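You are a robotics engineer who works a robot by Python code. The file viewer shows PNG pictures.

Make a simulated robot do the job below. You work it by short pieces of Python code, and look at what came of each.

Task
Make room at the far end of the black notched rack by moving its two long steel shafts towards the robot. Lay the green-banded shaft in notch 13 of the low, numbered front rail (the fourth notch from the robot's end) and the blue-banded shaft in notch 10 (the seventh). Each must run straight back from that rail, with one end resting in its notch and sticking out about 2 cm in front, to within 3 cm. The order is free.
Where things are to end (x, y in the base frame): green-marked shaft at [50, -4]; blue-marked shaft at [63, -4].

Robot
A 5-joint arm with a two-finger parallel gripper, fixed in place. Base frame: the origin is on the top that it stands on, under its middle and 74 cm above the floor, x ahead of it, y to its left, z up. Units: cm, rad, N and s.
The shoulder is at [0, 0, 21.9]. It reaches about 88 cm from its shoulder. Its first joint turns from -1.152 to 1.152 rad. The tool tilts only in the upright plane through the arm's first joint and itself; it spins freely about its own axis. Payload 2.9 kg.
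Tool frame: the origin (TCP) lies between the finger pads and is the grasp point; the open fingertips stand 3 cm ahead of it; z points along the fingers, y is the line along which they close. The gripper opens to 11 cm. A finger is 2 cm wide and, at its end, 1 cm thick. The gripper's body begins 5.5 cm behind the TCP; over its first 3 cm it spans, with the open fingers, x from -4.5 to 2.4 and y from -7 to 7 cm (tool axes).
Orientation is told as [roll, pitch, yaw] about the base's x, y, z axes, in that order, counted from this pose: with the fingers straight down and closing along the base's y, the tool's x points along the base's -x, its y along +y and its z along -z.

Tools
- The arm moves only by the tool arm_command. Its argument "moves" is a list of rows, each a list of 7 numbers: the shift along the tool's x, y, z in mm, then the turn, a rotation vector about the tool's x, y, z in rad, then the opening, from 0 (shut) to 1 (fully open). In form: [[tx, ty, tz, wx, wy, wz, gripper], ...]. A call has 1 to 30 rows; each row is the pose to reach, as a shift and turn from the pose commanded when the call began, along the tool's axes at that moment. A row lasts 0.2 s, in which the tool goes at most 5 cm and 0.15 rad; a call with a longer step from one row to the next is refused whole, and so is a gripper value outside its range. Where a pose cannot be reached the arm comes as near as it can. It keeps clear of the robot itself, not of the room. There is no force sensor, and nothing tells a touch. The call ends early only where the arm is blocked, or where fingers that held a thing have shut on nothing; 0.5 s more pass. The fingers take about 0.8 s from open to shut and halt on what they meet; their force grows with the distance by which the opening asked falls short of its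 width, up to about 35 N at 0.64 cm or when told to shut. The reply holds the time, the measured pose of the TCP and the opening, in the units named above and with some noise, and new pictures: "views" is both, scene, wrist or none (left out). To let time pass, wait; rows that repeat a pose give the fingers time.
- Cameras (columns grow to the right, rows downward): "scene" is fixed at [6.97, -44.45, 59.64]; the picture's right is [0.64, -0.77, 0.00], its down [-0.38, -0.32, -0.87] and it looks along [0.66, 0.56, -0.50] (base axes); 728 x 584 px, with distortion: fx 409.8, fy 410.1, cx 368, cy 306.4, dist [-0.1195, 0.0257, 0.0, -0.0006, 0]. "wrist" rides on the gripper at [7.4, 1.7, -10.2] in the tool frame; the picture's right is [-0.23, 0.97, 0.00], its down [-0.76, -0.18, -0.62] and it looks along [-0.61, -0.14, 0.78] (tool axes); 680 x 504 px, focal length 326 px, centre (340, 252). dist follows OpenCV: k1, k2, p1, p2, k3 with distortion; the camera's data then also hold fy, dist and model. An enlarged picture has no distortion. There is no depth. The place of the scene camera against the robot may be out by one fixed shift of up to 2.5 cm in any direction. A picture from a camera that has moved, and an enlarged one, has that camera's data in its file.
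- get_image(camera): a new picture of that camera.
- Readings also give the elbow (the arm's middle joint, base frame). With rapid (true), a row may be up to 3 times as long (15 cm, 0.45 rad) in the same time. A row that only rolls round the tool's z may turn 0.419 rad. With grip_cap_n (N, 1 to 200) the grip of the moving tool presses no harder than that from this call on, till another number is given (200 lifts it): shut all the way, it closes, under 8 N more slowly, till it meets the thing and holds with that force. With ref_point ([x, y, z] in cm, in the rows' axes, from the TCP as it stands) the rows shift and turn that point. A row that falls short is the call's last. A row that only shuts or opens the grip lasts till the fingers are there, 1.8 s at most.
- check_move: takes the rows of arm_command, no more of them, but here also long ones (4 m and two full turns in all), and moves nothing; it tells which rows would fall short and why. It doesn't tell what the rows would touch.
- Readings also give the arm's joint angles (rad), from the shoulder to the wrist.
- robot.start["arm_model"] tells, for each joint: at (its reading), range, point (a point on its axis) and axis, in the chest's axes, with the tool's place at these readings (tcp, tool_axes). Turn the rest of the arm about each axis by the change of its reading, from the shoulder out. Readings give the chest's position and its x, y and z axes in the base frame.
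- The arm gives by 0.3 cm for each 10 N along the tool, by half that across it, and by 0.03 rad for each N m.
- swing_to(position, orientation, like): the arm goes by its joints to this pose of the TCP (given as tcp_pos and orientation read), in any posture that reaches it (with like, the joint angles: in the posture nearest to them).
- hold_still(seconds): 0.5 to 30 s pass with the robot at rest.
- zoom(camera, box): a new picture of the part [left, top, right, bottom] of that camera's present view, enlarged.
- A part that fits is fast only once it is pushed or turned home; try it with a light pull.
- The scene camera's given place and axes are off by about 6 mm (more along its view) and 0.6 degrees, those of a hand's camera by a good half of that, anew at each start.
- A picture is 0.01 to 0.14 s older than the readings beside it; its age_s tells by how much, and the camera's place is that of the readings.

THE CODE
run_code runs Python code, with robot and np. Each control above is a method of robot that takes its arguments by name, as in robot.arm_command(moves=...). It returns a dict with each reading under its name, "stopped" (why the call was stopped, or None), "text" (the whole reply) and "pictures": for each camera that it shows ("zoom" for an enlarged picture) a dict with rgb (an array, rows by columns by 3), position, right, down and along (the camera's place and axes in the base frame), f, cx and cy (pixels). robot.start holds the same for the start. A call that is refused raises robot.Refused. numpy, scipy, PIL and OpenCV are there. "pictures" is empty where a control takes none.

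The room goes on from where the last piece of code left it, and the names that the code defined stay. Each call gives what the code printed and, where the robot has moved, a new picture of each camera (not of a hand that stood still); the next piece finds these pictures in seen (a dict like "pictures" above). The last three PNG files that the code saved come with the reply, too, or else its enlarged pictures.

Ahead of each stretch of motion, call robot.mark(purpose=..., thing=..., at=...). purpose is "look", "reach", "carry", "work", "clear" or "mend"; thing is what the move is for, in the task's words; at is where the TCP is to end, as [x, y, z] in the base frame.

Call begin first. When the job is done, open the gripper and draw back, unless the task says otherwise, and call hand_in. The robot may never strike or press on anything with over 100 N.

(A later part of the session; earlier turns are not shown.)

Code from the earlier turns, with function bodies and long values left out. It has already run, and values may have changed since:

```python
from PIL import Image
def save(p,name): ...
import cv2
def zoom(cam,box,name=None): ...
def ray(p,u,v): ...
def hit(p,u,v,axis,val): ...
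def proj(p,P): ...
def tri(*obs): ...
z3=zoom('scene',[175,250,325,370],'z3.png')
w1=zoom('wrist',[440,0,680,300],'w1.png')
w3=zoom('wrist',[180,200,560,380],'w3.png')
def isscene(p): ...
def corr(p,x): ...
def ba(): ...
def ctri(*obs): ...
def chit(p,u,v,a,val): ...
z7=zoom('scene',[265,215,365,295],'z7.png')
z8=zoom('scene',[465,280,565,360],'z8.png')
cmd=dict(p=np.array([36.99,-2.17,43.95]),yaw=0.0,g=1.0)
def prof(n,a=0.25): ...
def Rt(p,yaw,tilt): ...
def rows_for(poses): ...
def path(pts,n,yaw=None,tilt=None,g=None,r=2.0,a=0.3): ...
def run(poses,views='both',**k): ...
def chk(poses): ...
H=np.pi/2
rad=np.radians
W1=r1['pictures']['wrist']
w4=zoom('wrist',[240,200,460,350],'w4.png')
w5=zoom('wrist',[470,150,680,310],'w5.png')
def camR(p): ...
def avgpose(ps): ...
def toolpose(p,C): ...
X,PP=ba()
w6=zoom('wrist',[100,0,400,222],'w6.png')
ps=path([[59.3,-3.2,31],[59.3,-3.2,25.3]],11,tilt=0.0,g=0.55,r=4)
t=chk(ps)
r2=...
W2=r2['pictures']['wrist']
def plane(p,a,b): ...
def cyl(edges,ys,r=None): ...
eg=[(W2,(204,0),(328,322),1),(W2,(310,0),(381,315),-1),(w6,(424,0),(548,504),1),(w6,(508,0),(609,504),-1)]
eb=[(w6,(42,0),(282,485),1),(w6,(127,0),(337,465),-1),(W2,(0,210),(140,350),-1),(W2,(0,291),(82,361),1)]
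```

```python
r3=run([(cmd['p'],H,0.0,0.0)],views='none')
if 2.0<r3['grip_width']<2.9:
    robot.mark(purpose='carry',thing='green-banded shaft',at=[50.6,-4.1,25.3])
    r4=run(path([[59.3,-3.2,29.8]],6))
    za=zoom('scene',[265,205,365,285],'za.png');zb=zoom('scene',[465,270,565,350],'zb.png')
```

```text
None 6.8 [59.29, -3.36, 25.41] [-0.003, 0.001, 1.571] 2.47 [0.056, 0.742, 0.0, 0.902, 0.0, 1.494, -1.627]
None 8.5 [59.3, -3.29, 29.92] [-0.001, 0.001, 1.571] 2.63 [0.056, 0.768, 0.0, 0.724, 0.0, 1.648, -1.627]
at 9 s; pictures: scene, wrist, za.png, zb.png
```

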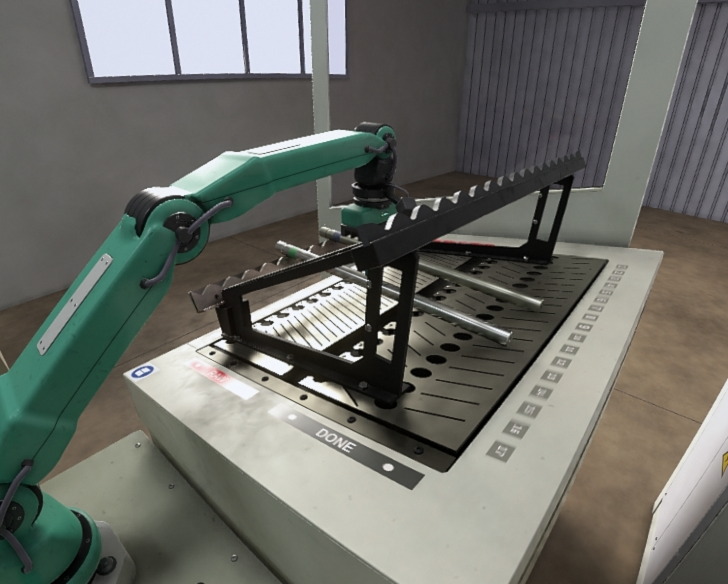

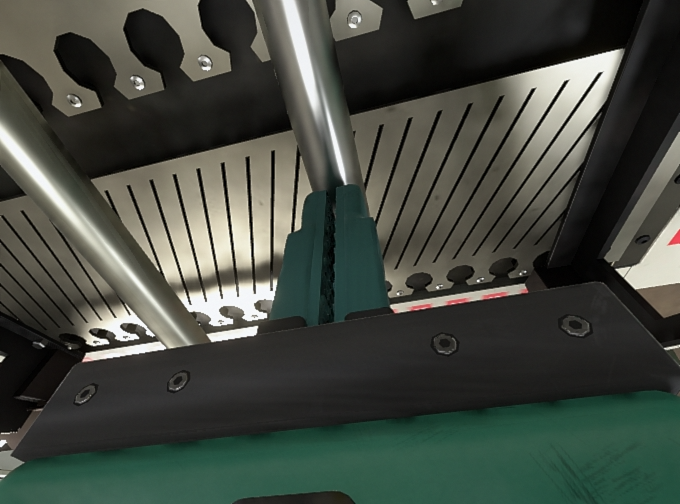

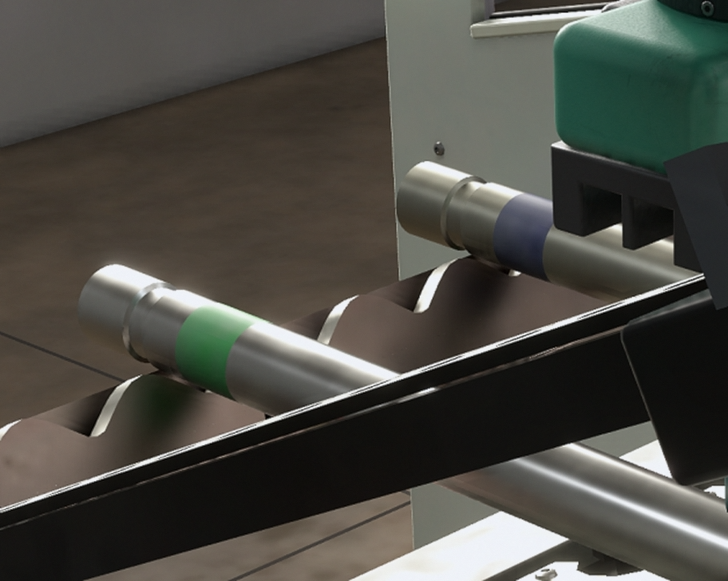

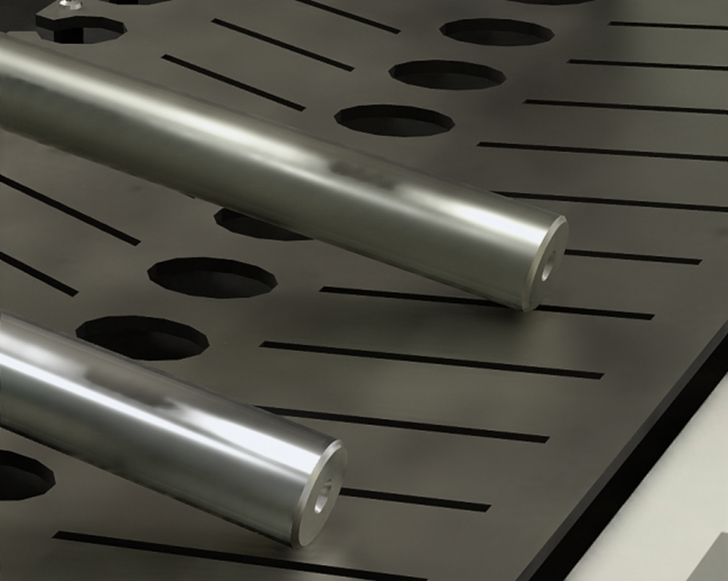

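```python
print(r3['text']);print(r4['text'])
save(r4['pictures']['wrist'],'a.png');save(r4['pictures']['scene'],'b.png')
q=robot.get_image(camera='wrist');print(q['text']);W3=q['pictures']['wrist'];save(W3,'c.png')
print(r4['pictures']['wrist']['age_s'],W3['position'],r4['pictures']['wrist']['position'])
```

```text
clock: 6.8
tcp_pos: [59.29, -3.36, 25.41]
orientation: [-0.003, 0.001, 1.571]
grip_width: 2.47
joint angles: [0.056, 0.742, 0.0, 0.902, 0.0, 1.494, -1.627]
elbow: [25.14, -1.41, 45.05]
joints allow a turn about the tool's z of: [4.538, -1.222]
chest position: [-0.05, -0.03, 21.97]
chest axes: [[1.0, 0.0, 0.0], [0.0, 1.0, 0.0], [0.0, 0.0, 1.0]]
clock: 8.5
tcp_pos: [59.3, -3.29, 29.92]
orientation: [-0.001, 0.001, 1.571]
grip_width: 2.63
joint angles: [0.056, 0.768, 0.0, 0.724, 0.0, 1.648, -1.627]
elbow: [25.72, -1.45, 44.36]
joints allow a turn about the tool's z of: [4.538, -1.396]
chest position: [-0.05, -0.03, 21.97]
chest axes: [[1.0, 0.0, 0.0], [0.0, 1.0, 0.0], [0.0, 0.0, 1.0]]
taken
0.04 [ 57.64 -10.76  39.89] [ 57.63 -10.74  39.91]
at 9 s; pictures: a.png, b.png, c.png
```

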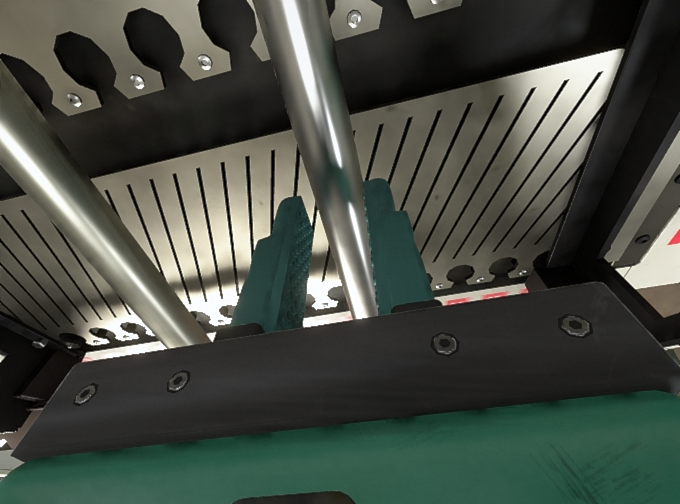

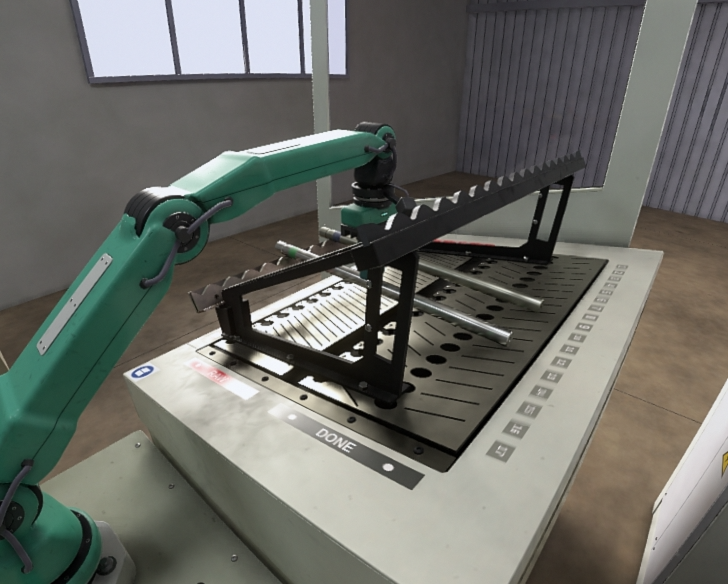

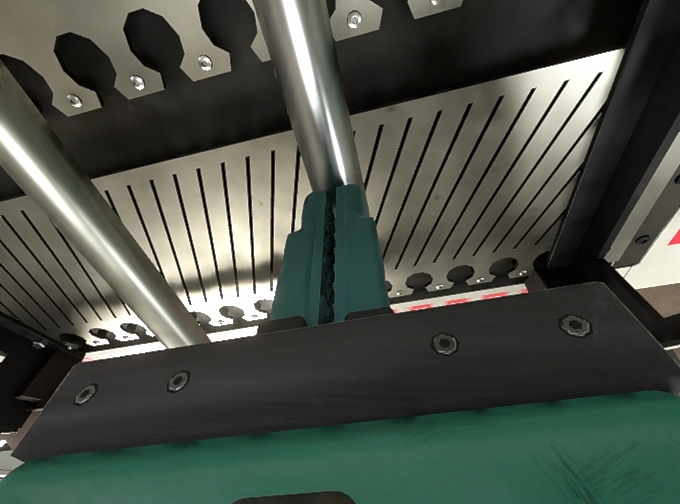

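```python
robot.mark(purpose='mend',thing='green-banded shaft',at=[59.35,-3.1,24.5])
run([(cmd['p'],H,0.0,0.48)],views='none')
run(path([[59.35,-3.05,24.5]],5),views='none')
r5=run([(cmd['p'],H,0.0,0.0)]*2,views='wrist')
if 2.0<r5['grip_width']<2.9:
    robot.mark(purpose='carry',thing='green-banded shaft',at=[50.6,-4.0,24.6])
    r6=run(path([[59.35,-3.05,28.2]],7))
    za=zoom('scene',[265,205,365,285],'za.png');zb=zoom('scene',[465,270,565,350],'zb.png')
    save(r6['pictures']['wrist'],'a.png')
```

```text
None 9.4 [59.31, -3.31, 29.88] [-0.001, 0.001, 1.571] 5.28 [0.056, 0.768, 0.0, 0.723, 0.0, 1.648, -1.627]
None 11.0 [59.42, -2.99, 24.48] [-0.001, 0.001, 1.571] 5.28 [0.051, 0.752, 0.0, 0.911, 0.0, 1.478, -1.621]
None 12.0 [59.38, -2.97, 24.48] [0.001, 0.0, 1.572] 2.48 [0.051, 0.752, 0.0, 0.908, 0.0, 1.482, -1.623]
None 13.8 [59.38, -2.97, 28.04] [0.001, 0.0, 1.571] 2.48 [0.052, 0.761, 0.0, 0.787, 0.0, 1.595, -1.623]
at 14 s; pictures: scene, wrist, za.png, zb.png, a.png
```

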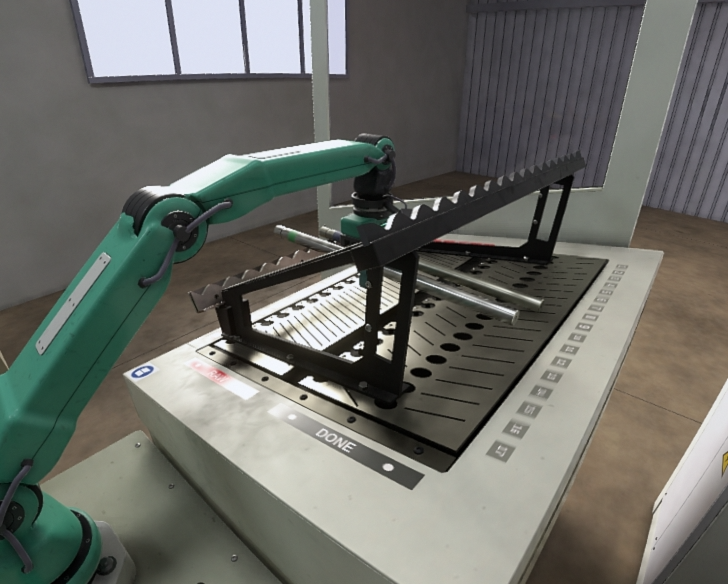

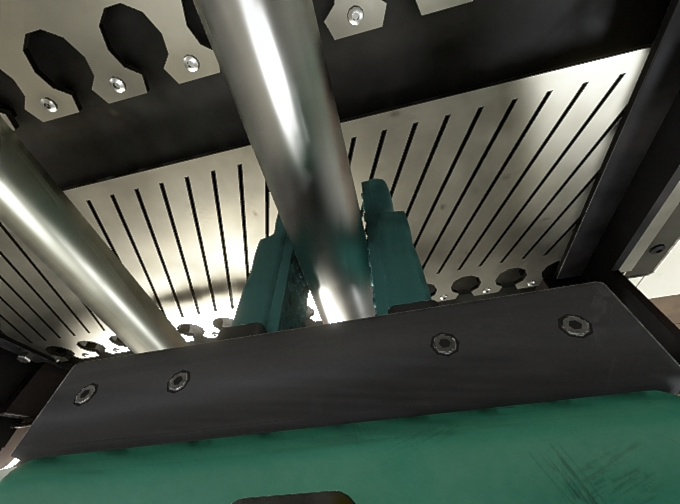

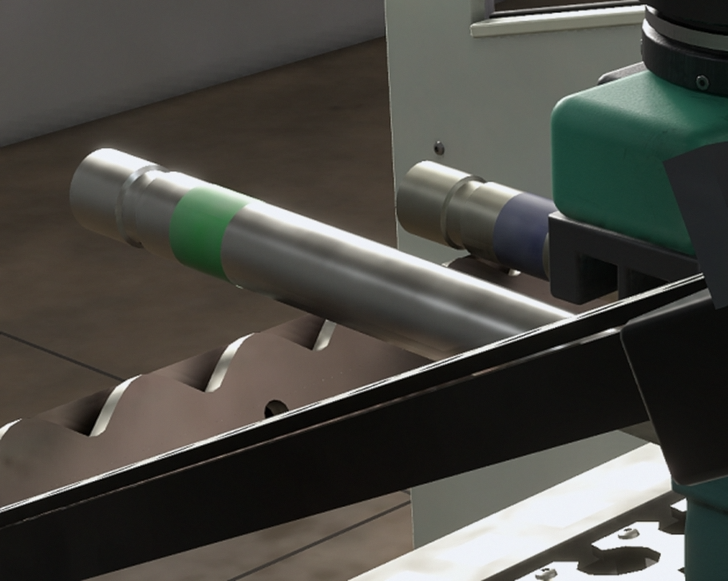

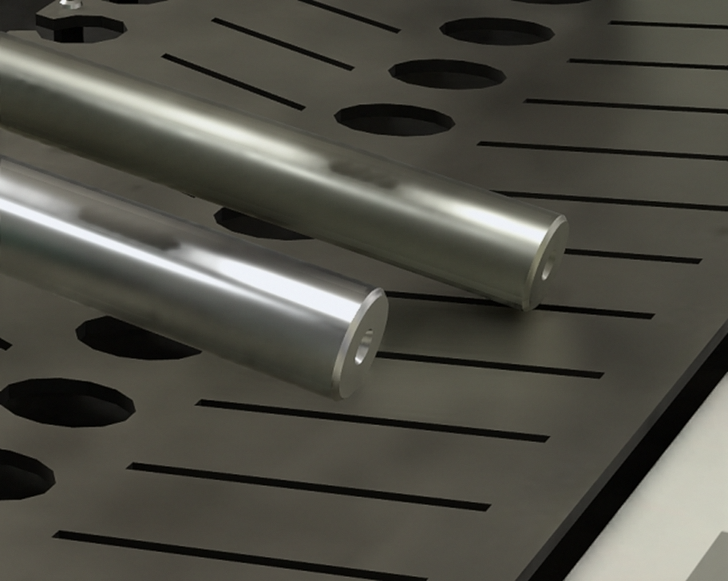

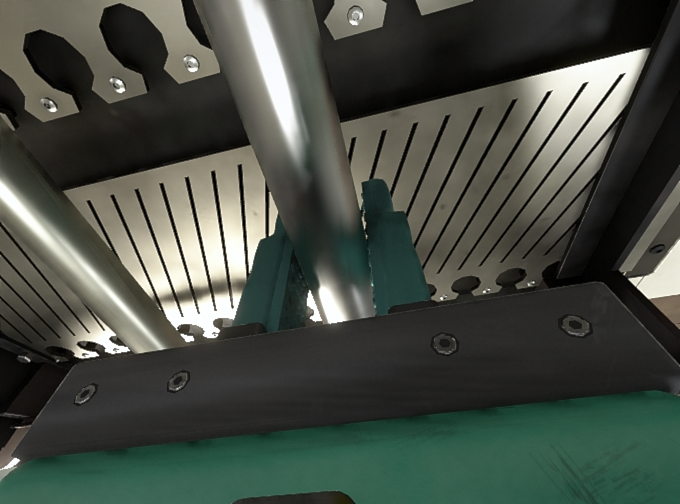

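```python
print(chit(za,93,187,0,59.4),chit(zb,366,346,0,59.35))
W4=r6['pictures']['wrist']
ps=path([[50.65,-3.95,28.2],[50.65,-3.95,24.55]],13,r=2.0)
if 'every row' in chk(ps):
    robot.mark(purpose='carry',thing='green-banded shaft',at=[50.65,-3.95,24.55])
    r7=run(ps)
    za=zoom('scene',[215,230,315,310],'za.png');zb=zoom('scene',[430,310,530,390],'zb.png')
```

```text
[59.4   23.262 29.229] [ 59.35  -29.996  28.493]
every row is in reach
None 16.6 [50.84, -4.12, 24.52] [0.001, 0.0, 1.571] 2.48 [0.079, 0.452, 0.0, 1.398, 0.0, 1.293, -1.651]
at 17 s; pictures: scene, wrist, za.png, zb.png
```

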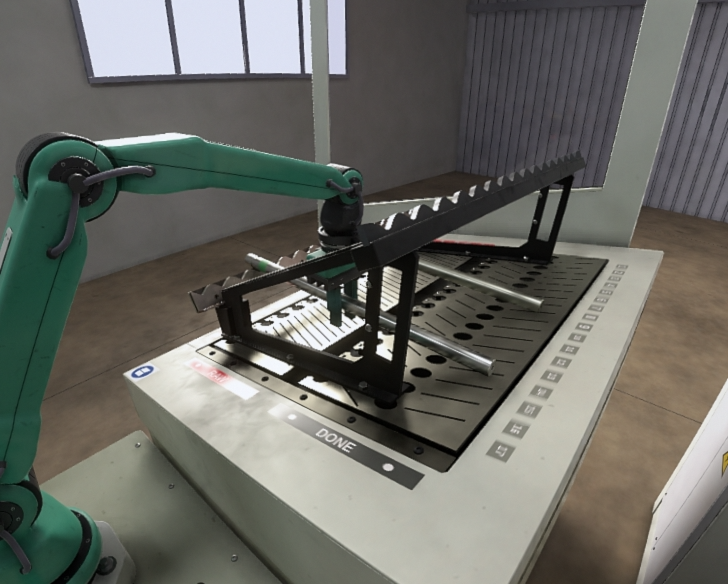

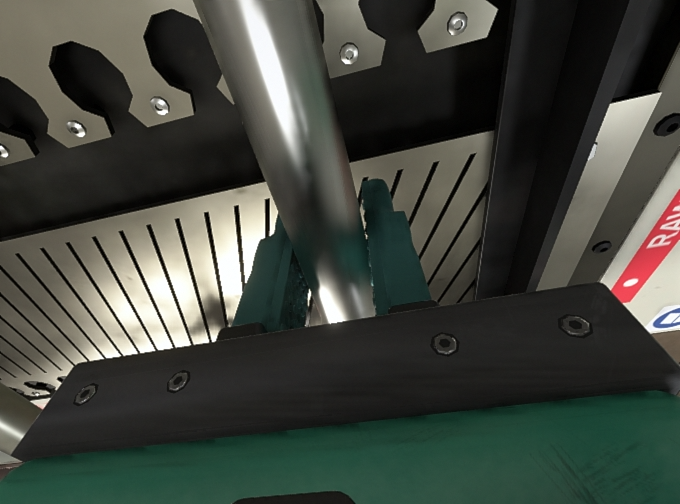

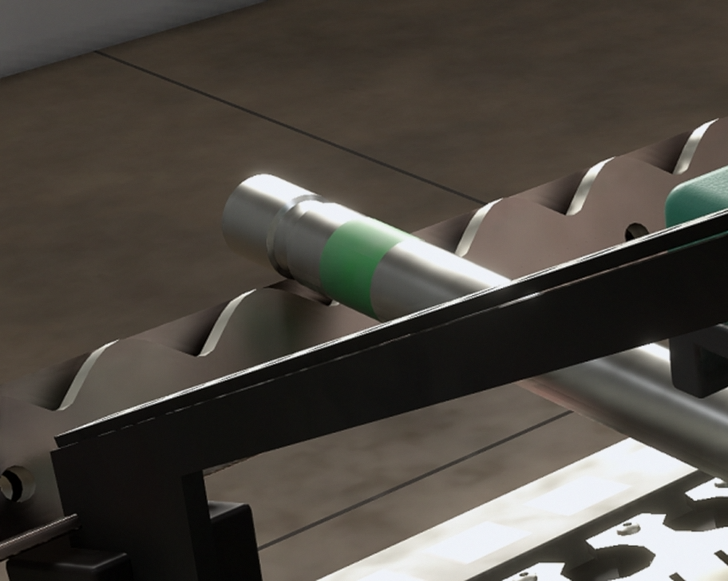

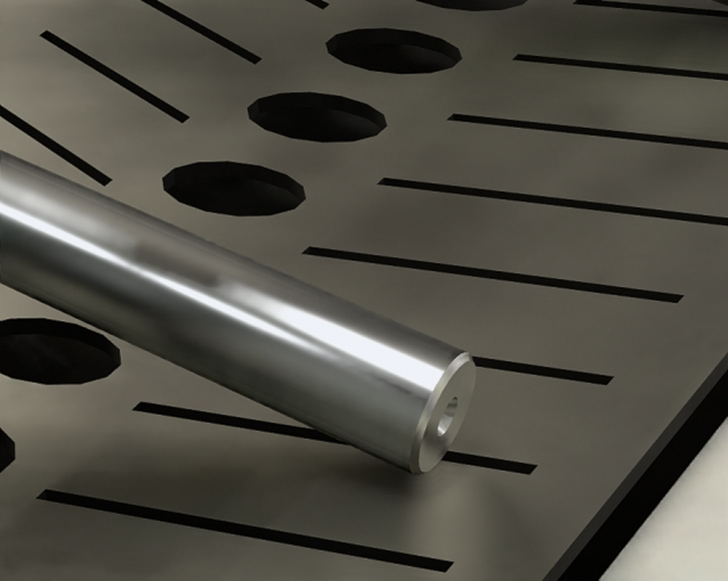

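```python
print(chit(za,246,216,0,50.75),chit(zb,448,416,0,50.8))
eb=[(w6,(42,0),(282,485),1),(w6,(127,0),(337,465),-1),(W3,(0,58),(210,340),-1),(W3,(0,165),(166,349),1),(W2,(0,210),(140,350),-1)]
cyl(eb,[-9,-3.2,1,10],1.25)
cyl(eb,[-9,-3.2,1,10])
def draw(p,A,B,r=1.25,s=1.5):
    im=cv2.resize(np.clip((p['rgb']/255.)**0.6*255,0,255).astype(np.uint8),None,fx=s,fy=s);q=corr(p,X);A=np.array(A);B=np.array(B)
    for t in np.linspace(0,1,55):
        P=A+t*(B-A);n=np.cross(B-A,P-q['position']);n/=np.linalg.norm(n)
        if (P-q['position'])@q['along']>2:
            for k in(-1,1):
                u,v=proj(q,P+k*r*n);cv2.circle(im,(int(u*s),int(v*s)),2,(255,0,0),-1)
    return im
for i,p in enumerate([W1,W2,W3]): Image.fromarray(draw(p,[72.1,-30,24.95],[72.5,23.4,25.6])).save(f'o{i}.png')
```

```text
[50.75  22.44  25.596] [ 50.8   -30.885  25.054]
-9 [72.204 25.389] [-0.026  0.013  0.003  0.024 -0.014]
-3.2 [72.322 25.407] [-0.07   0.052 -0.004  0.013  0.008]
1 [72.407 25.42 ] [-0.101  0.081 -0.009  0.005  0.025]
10 [72.59  25.447] [-0.169  0.142 -0.02  -0.012  0.06 ]
-9 [72.205 25.389  1.251] [-0.025  0.013  0.003  0.025 -0.015]
-3.2 [72.338 25.397  1.274] [-0.04   0.036 -0.022  0.04  -0.013]
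1 [72.435 25.402  1.29 ] [-0.051  0.053 -0.04   0.051 -0.012]
10 [72.642 25.414  1.326] [-0.073  0.089 -0.079  0.074 -0.01 ]
at 17 s; pictures: o0.png, o1.png, o2.png
```

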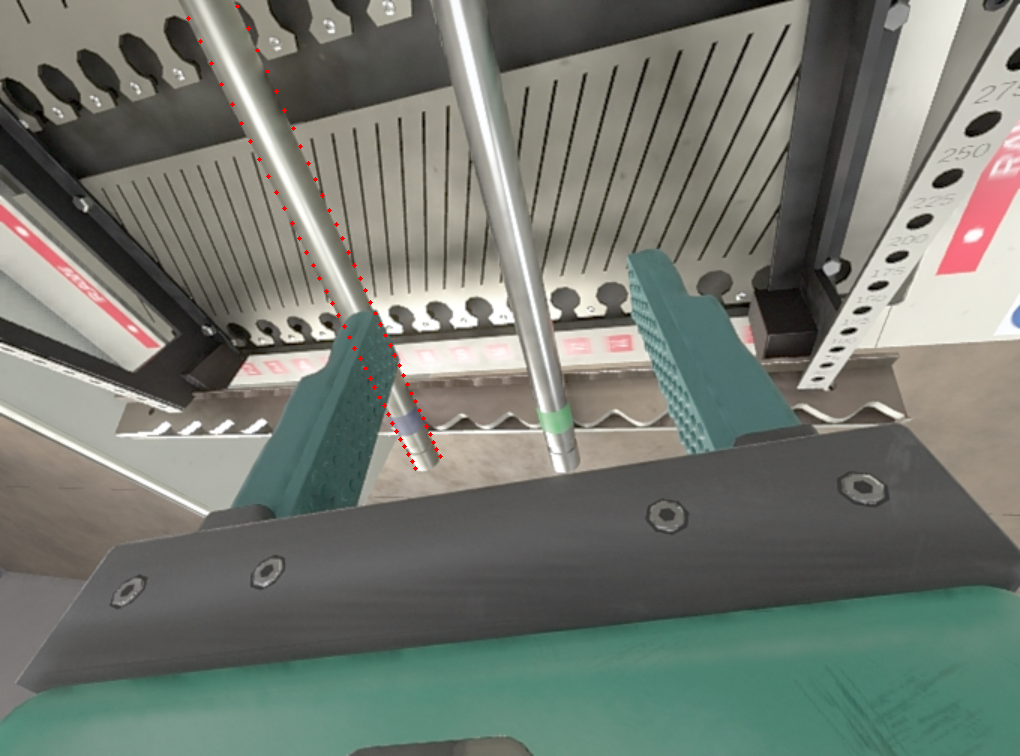

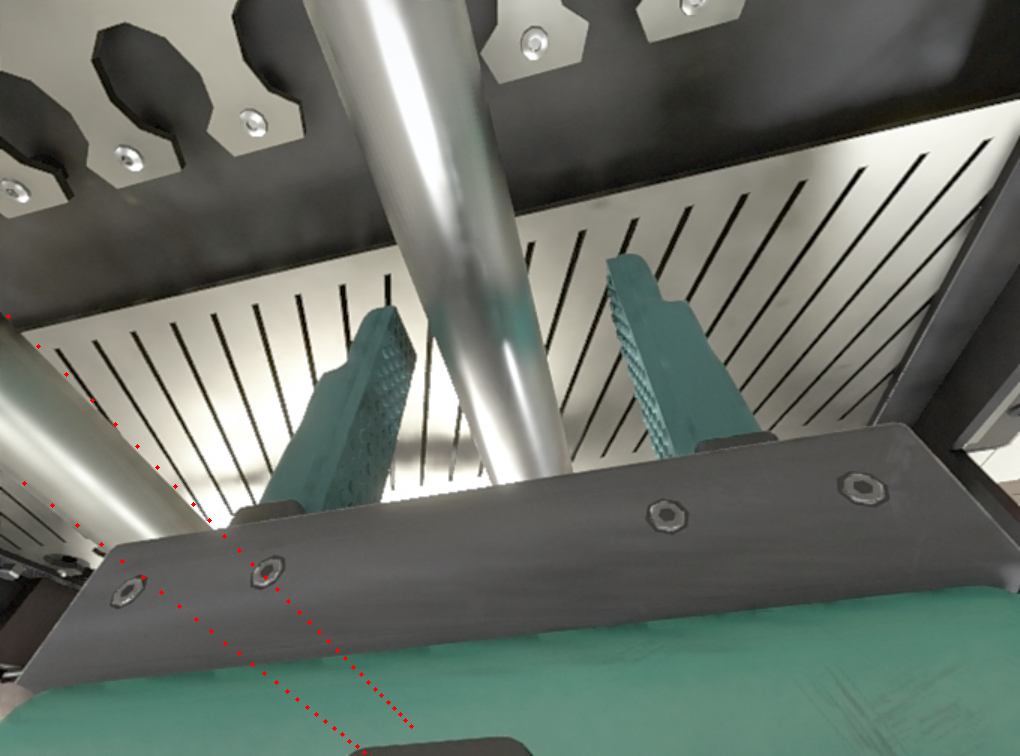

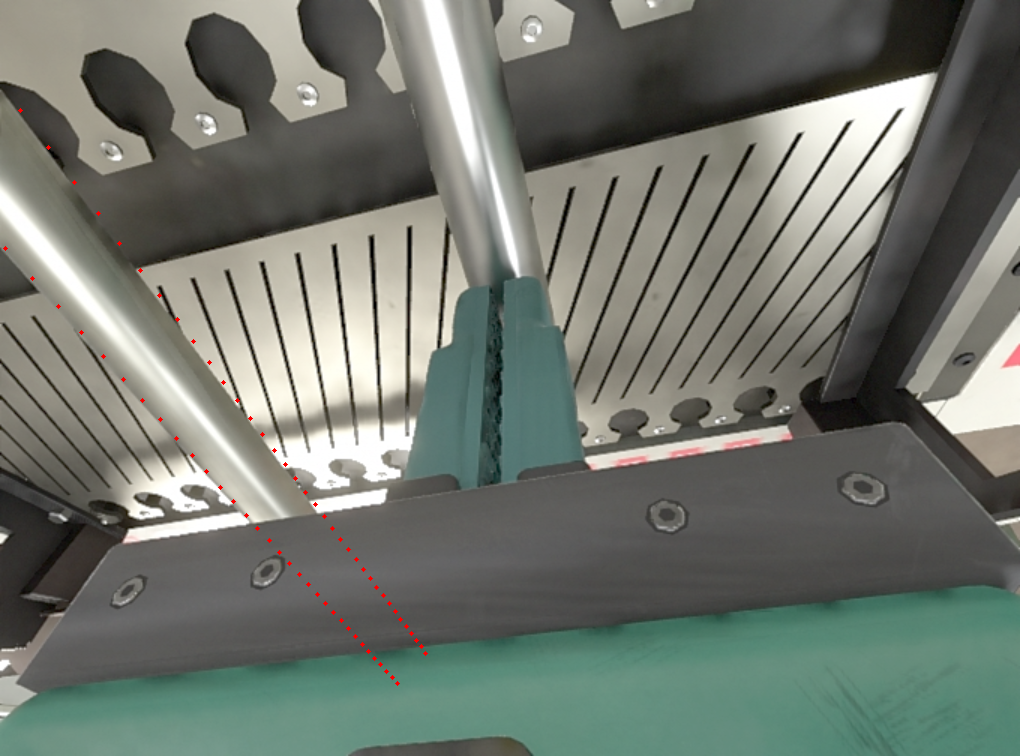

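```python
robot.mark(purpose='clear',thing='green-banded shaft',at=[50.65,-3.95,31.5])
run([(cmd['p'],H,0.0,0.46)],views='none')
th=rad(34);Cb=np.array([72.35,-3.2,25.35]);zt=Rt(Cb,H,th)[:,2];G=Cb+0.6*zt
ps=path([[50.7,-3.95,32.5],G-9*zt,G],19,r=4.0,a=0.25)
s=prof(19,0.25);k=np.clip((s-0.1)/0.78,0,1);k=0.5*k+0.5*k*k*(3-2*k)
ps=[(p,y,th*kk,g) for (p,y,t,g),kk in zip(ps,k)]
# clearance of the fingers to both shafts along the path
m=9
for p,y,t,g in ps:
    R=Rt(p,y,t)
    for C in(Cb,np.array([50.8,-4,25.35])):
        for dy in(-3.5,-2.5,2.5,3.5):
            for dz in np.linspace(-3,3,13):
                d=p+R@[0,dy,dz]-C;m=min(m,np.hypot(d[0],d[2])-1.25)
print('clear',m,G)
if 'every row' in chk(ps) and m>0.8:
    robot.mark(purpose='reach',thing='blue-banded shaft',at=G.tolist())
    r8=run(ps)
    za=zoom('scene',[235,215,365,319],'za.png');zb=zoom('scene',[430,280,570,392],'zb.png')
```

```text
None 17.6 [50.78, -4.0, 24.72] [0.0, 0.0, 1.571] 5.05 [0.079, 0.45, 0.0, 1.398, 0.0, 1.293, -1.649]
clear 1.1023770762598284 [72.685 -3.215 24.853]
every row is in reach
None 21.7 [72.6, -3.23, 24.93] [-0.59, 0.019, 1.553] 5.05 [0.045, 0.848, 0.0, 0.824, 0.0, 0.878, -1.604]
at 22 s; pictures: scene, wrist, za.png, zb.png
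```

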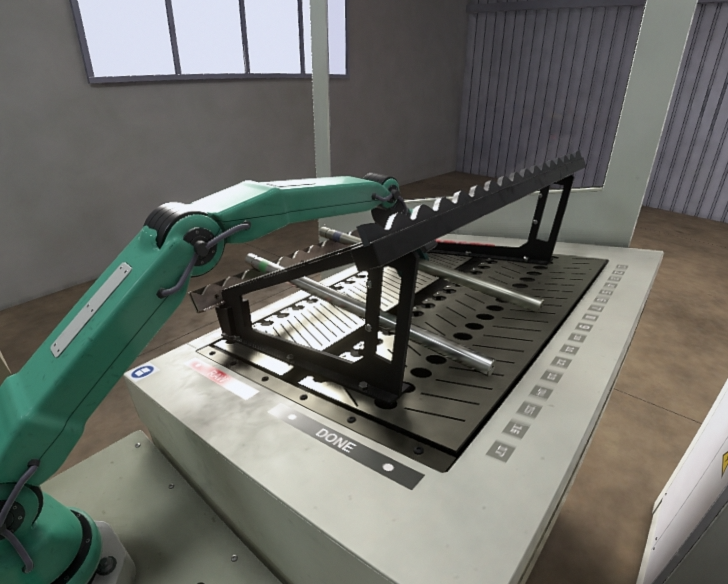

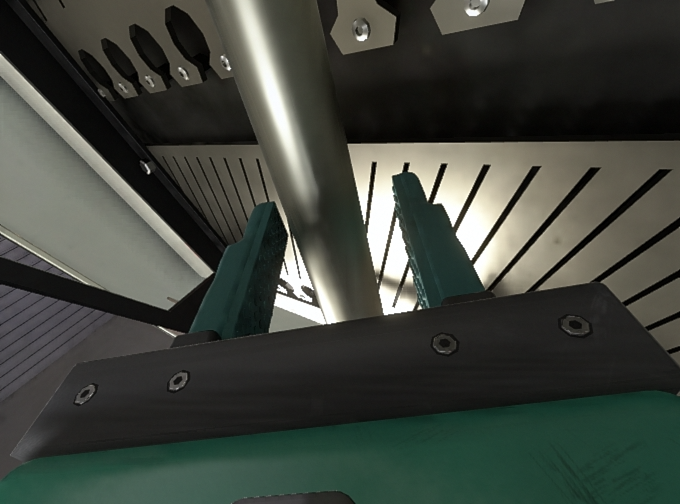

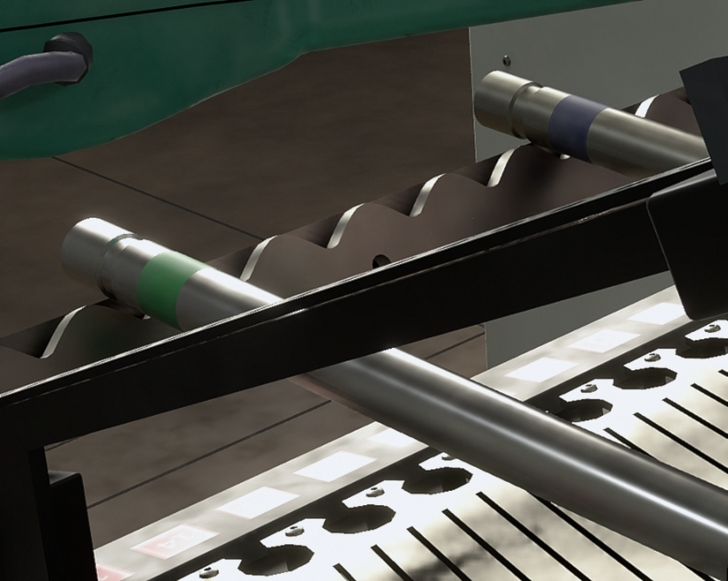

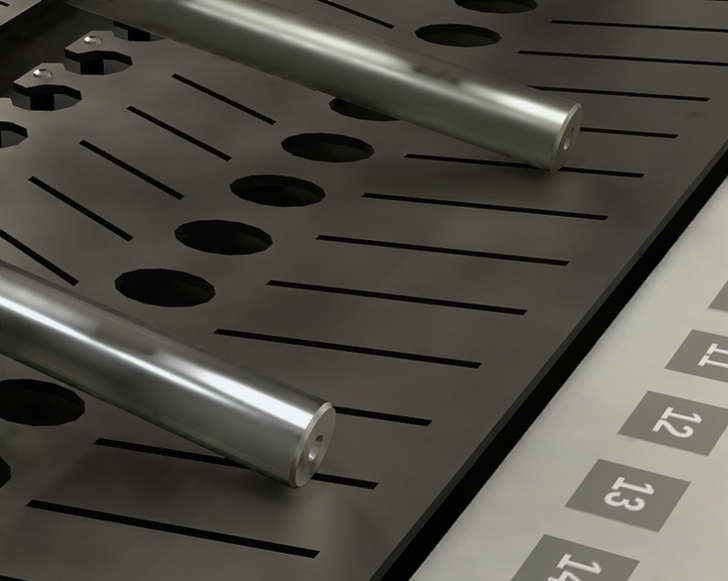

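```python
r9=run([(cmd['p'],H,th,0.0)]*2,views='wrist')
if 2.0<r9['grip_width']<2.9:
    robot.mark(purpose='carry',thing='blue-banded shaft',at=[63.95,-4.1,24.85])
    r10=run(path([G+[-0.2,0,3.7]],7))
    za=zoom('scene',[265,205,365,285],'za.png');zb=zoom('scene',[465,260,565,340],'zb.png')
```

```text
None 22.7 [72.61, -3.22, 24.92] [-0.589, 0.016, 1.554] 2.45 [0.045, 0.848, 0.0, 0.824, 0.0, 0.878, -1.604]
None 25.3 [72.51, -3.26, 28.69] [-0.588, 0.016, 1.552] 2.45 [0.045, 0.853, 0.0, 0.703, 0.0, 0.997, -1.604]
at 25 s; pictures: scene, wrist, za.png, zb.png
```

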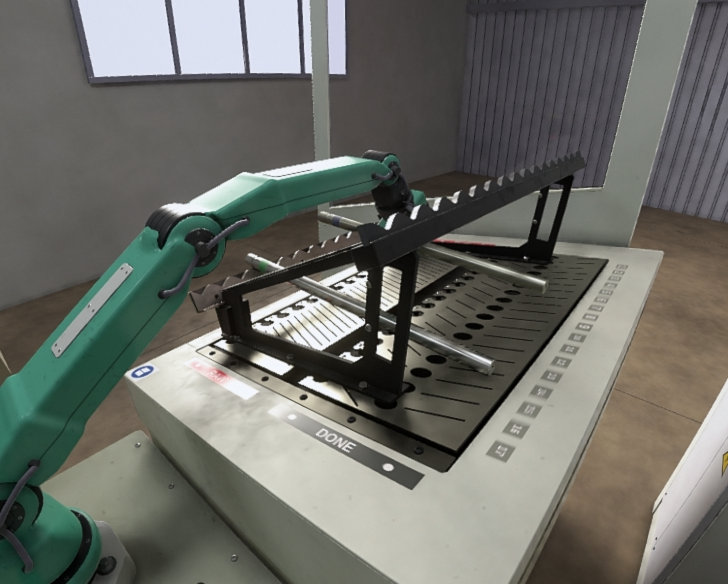

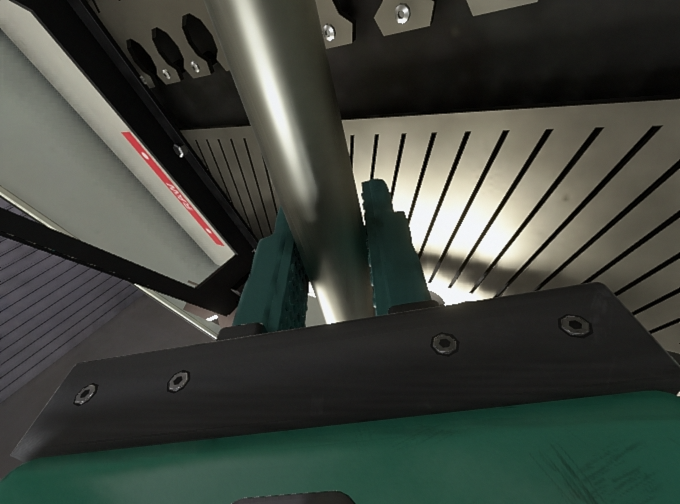

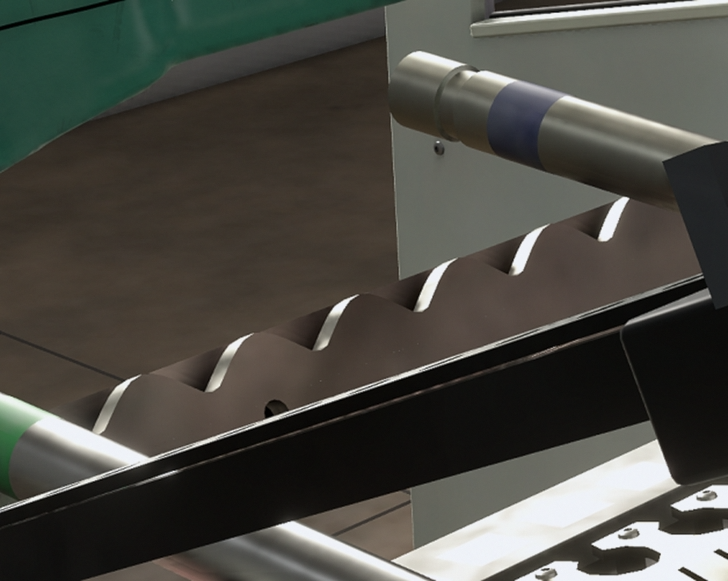

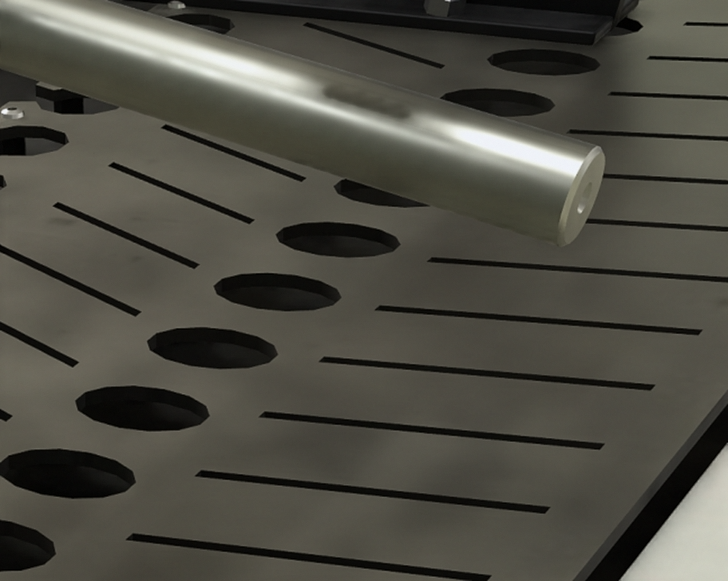

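```python
print(chit(za,407,87,0,72.3),chit(zb,585,197,0,72.1))
th2=rad(25);P2=np.array([63.88,-4.03,24.83])
ps=path([P2+[0,0,3.7],P2],13,tilt=th2,r=2.0)
if 'every row' in chk(ps):
    robot.mark(purpose='carry',thing='blue-banded shaft',at=P2.tolist())
    r11=run(ps)
    za=zoom('scene',[235,215,355,311],'za.png');zb=zoom('scene',[440,290,560,386],'zb.png')
```

```text
[72.3   23.198 29.316] [ 72.1   -30.007  28.668]
every row is in reach
None 28.9 [63.94, -3.92, 24.93] [-0.437, 0.022, 1.56] 2.45 [0.063, 0.606, 0.0, 1.199, 0.0, 0.901, -1.627]
at 29 s; pictures: scene, wrist, za.png, zb.png
```

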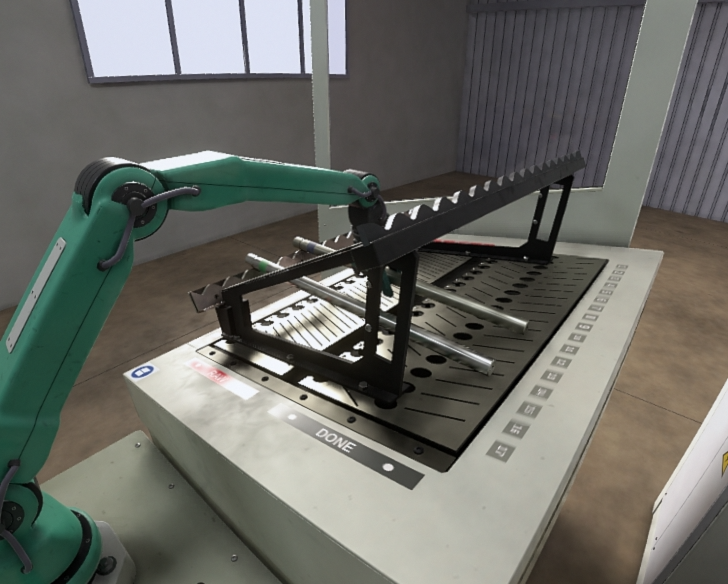

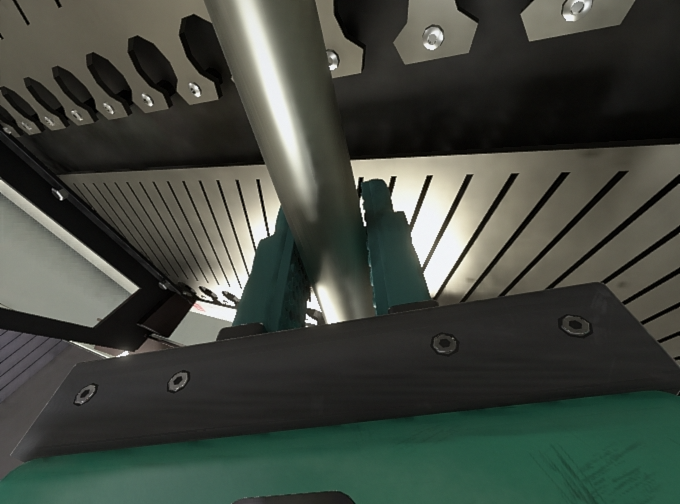

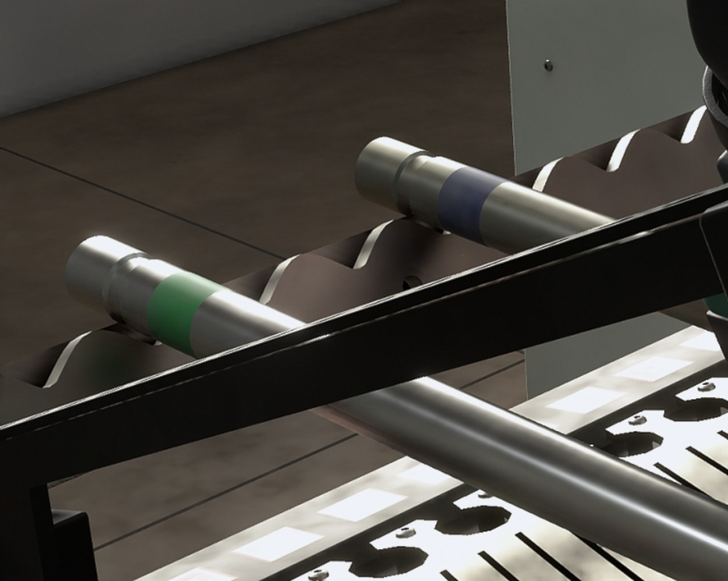

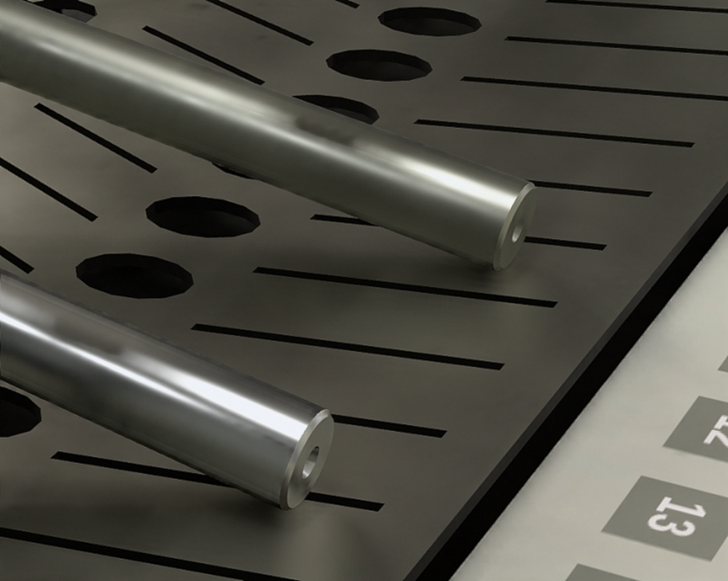

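```python
E=[55.5,-2.5,43.0]
robot.mark(purpose='clear',thing='blue-banded shaft',at=E)
run([(cmd['p'],H,th2,0.48)],views='none')
ps=path([E],9,g=0.8)
if 'every row' in chk(ps):
    r12=run(ps)
    za=zoom('scene',[180,205,360,349],'za.png');zb=zoom('scene',[440,290,560,386],'zb.png');wz=zoom('wrist',[230,180,500,380],'wz.png')
```

```text
None 30.6 [63.93, -4.01, 24.77] [-0.437, 0.024, 1.56] 5.26 [0.063, 0.606, 0.0, 1.203, 0.0, 0.895, -1.627]
every row is in reach
None 32.9 [55.47, -2.69, 42.9] [-0.442, 0.017, 1.563] 8.74 [0.047, 0.332, 0.0, 1.089, 0.0, 1.279, -1.613]
at 33 s; pictures: scene, wrist, za.png, zb.png, wz.png
```

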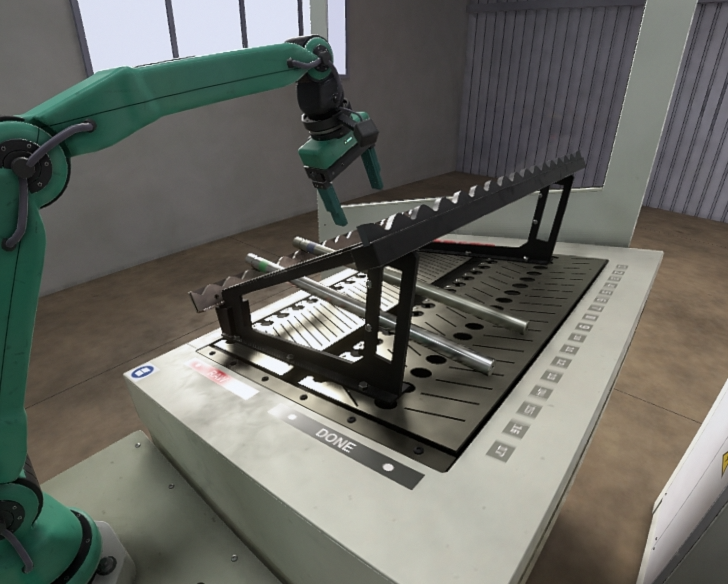

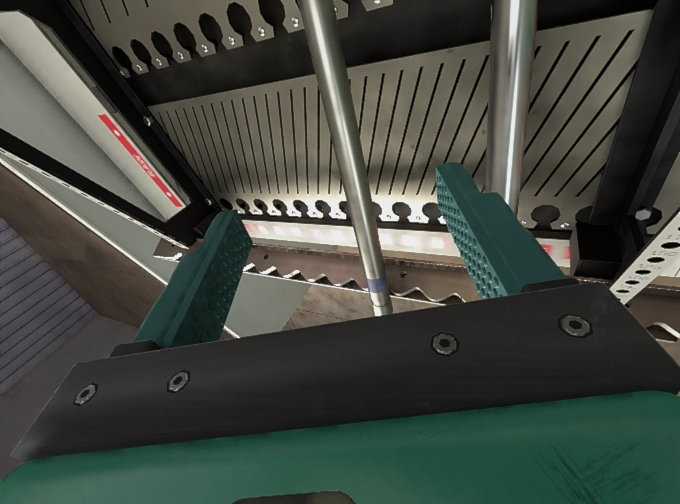

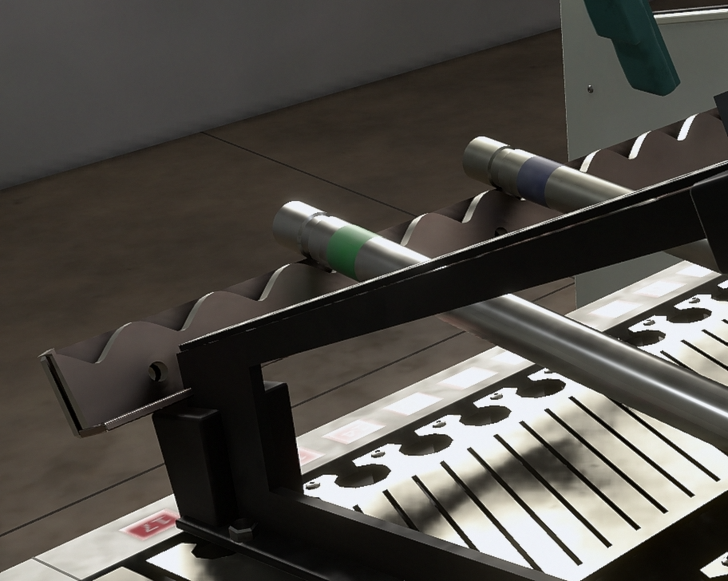

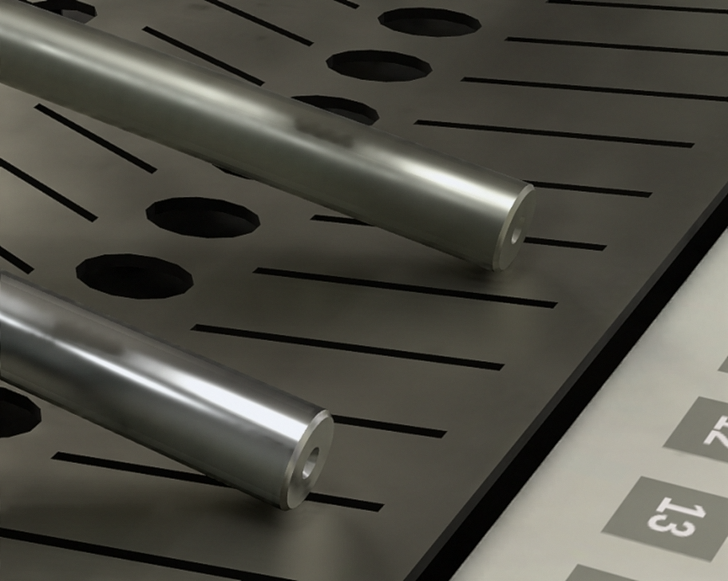

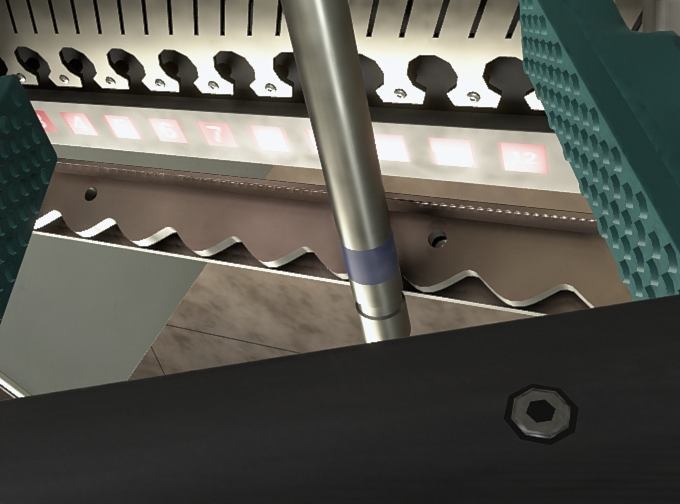

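```python
for n,f,r,x in[('green',(287,224),(311,461),50.7),('blue',(474,156),(516,229),63.7)]:
    a=chit(za,*f,0,x);b=chit(zb,*r,2,25.1);print(n,a,b,(a+b)/2,'out',a[1]-20.5)
W5=r12['pictures']['wrist']
print([chit(W5,u,v,2,25.35) for u,v in[(316,0),(378,286),(515,0),(503,185)]])
```

```text
green [50.7   22.164 25.651] [ 50.828 -30.867  25.1  ] [50.764 -4.352 25.376] out 1.6642094846103035
blue [63.7   22.629 25.562] [ 63.441 -30.683  25.1  ] [63.571 -4.027 25.331] out 2.1289860290925375
[array([ 63.491, -10.505,  25.35 ]), array([63.744, 17.898, 25.35 ]), array([50.799, -7.714, 25.35 ]), array([50.761,  4.171, 25.35 ])]
at 33 s; pictures: none, as the robot has not moved
```

Request:
hand_in()

```text
Handed in.
```

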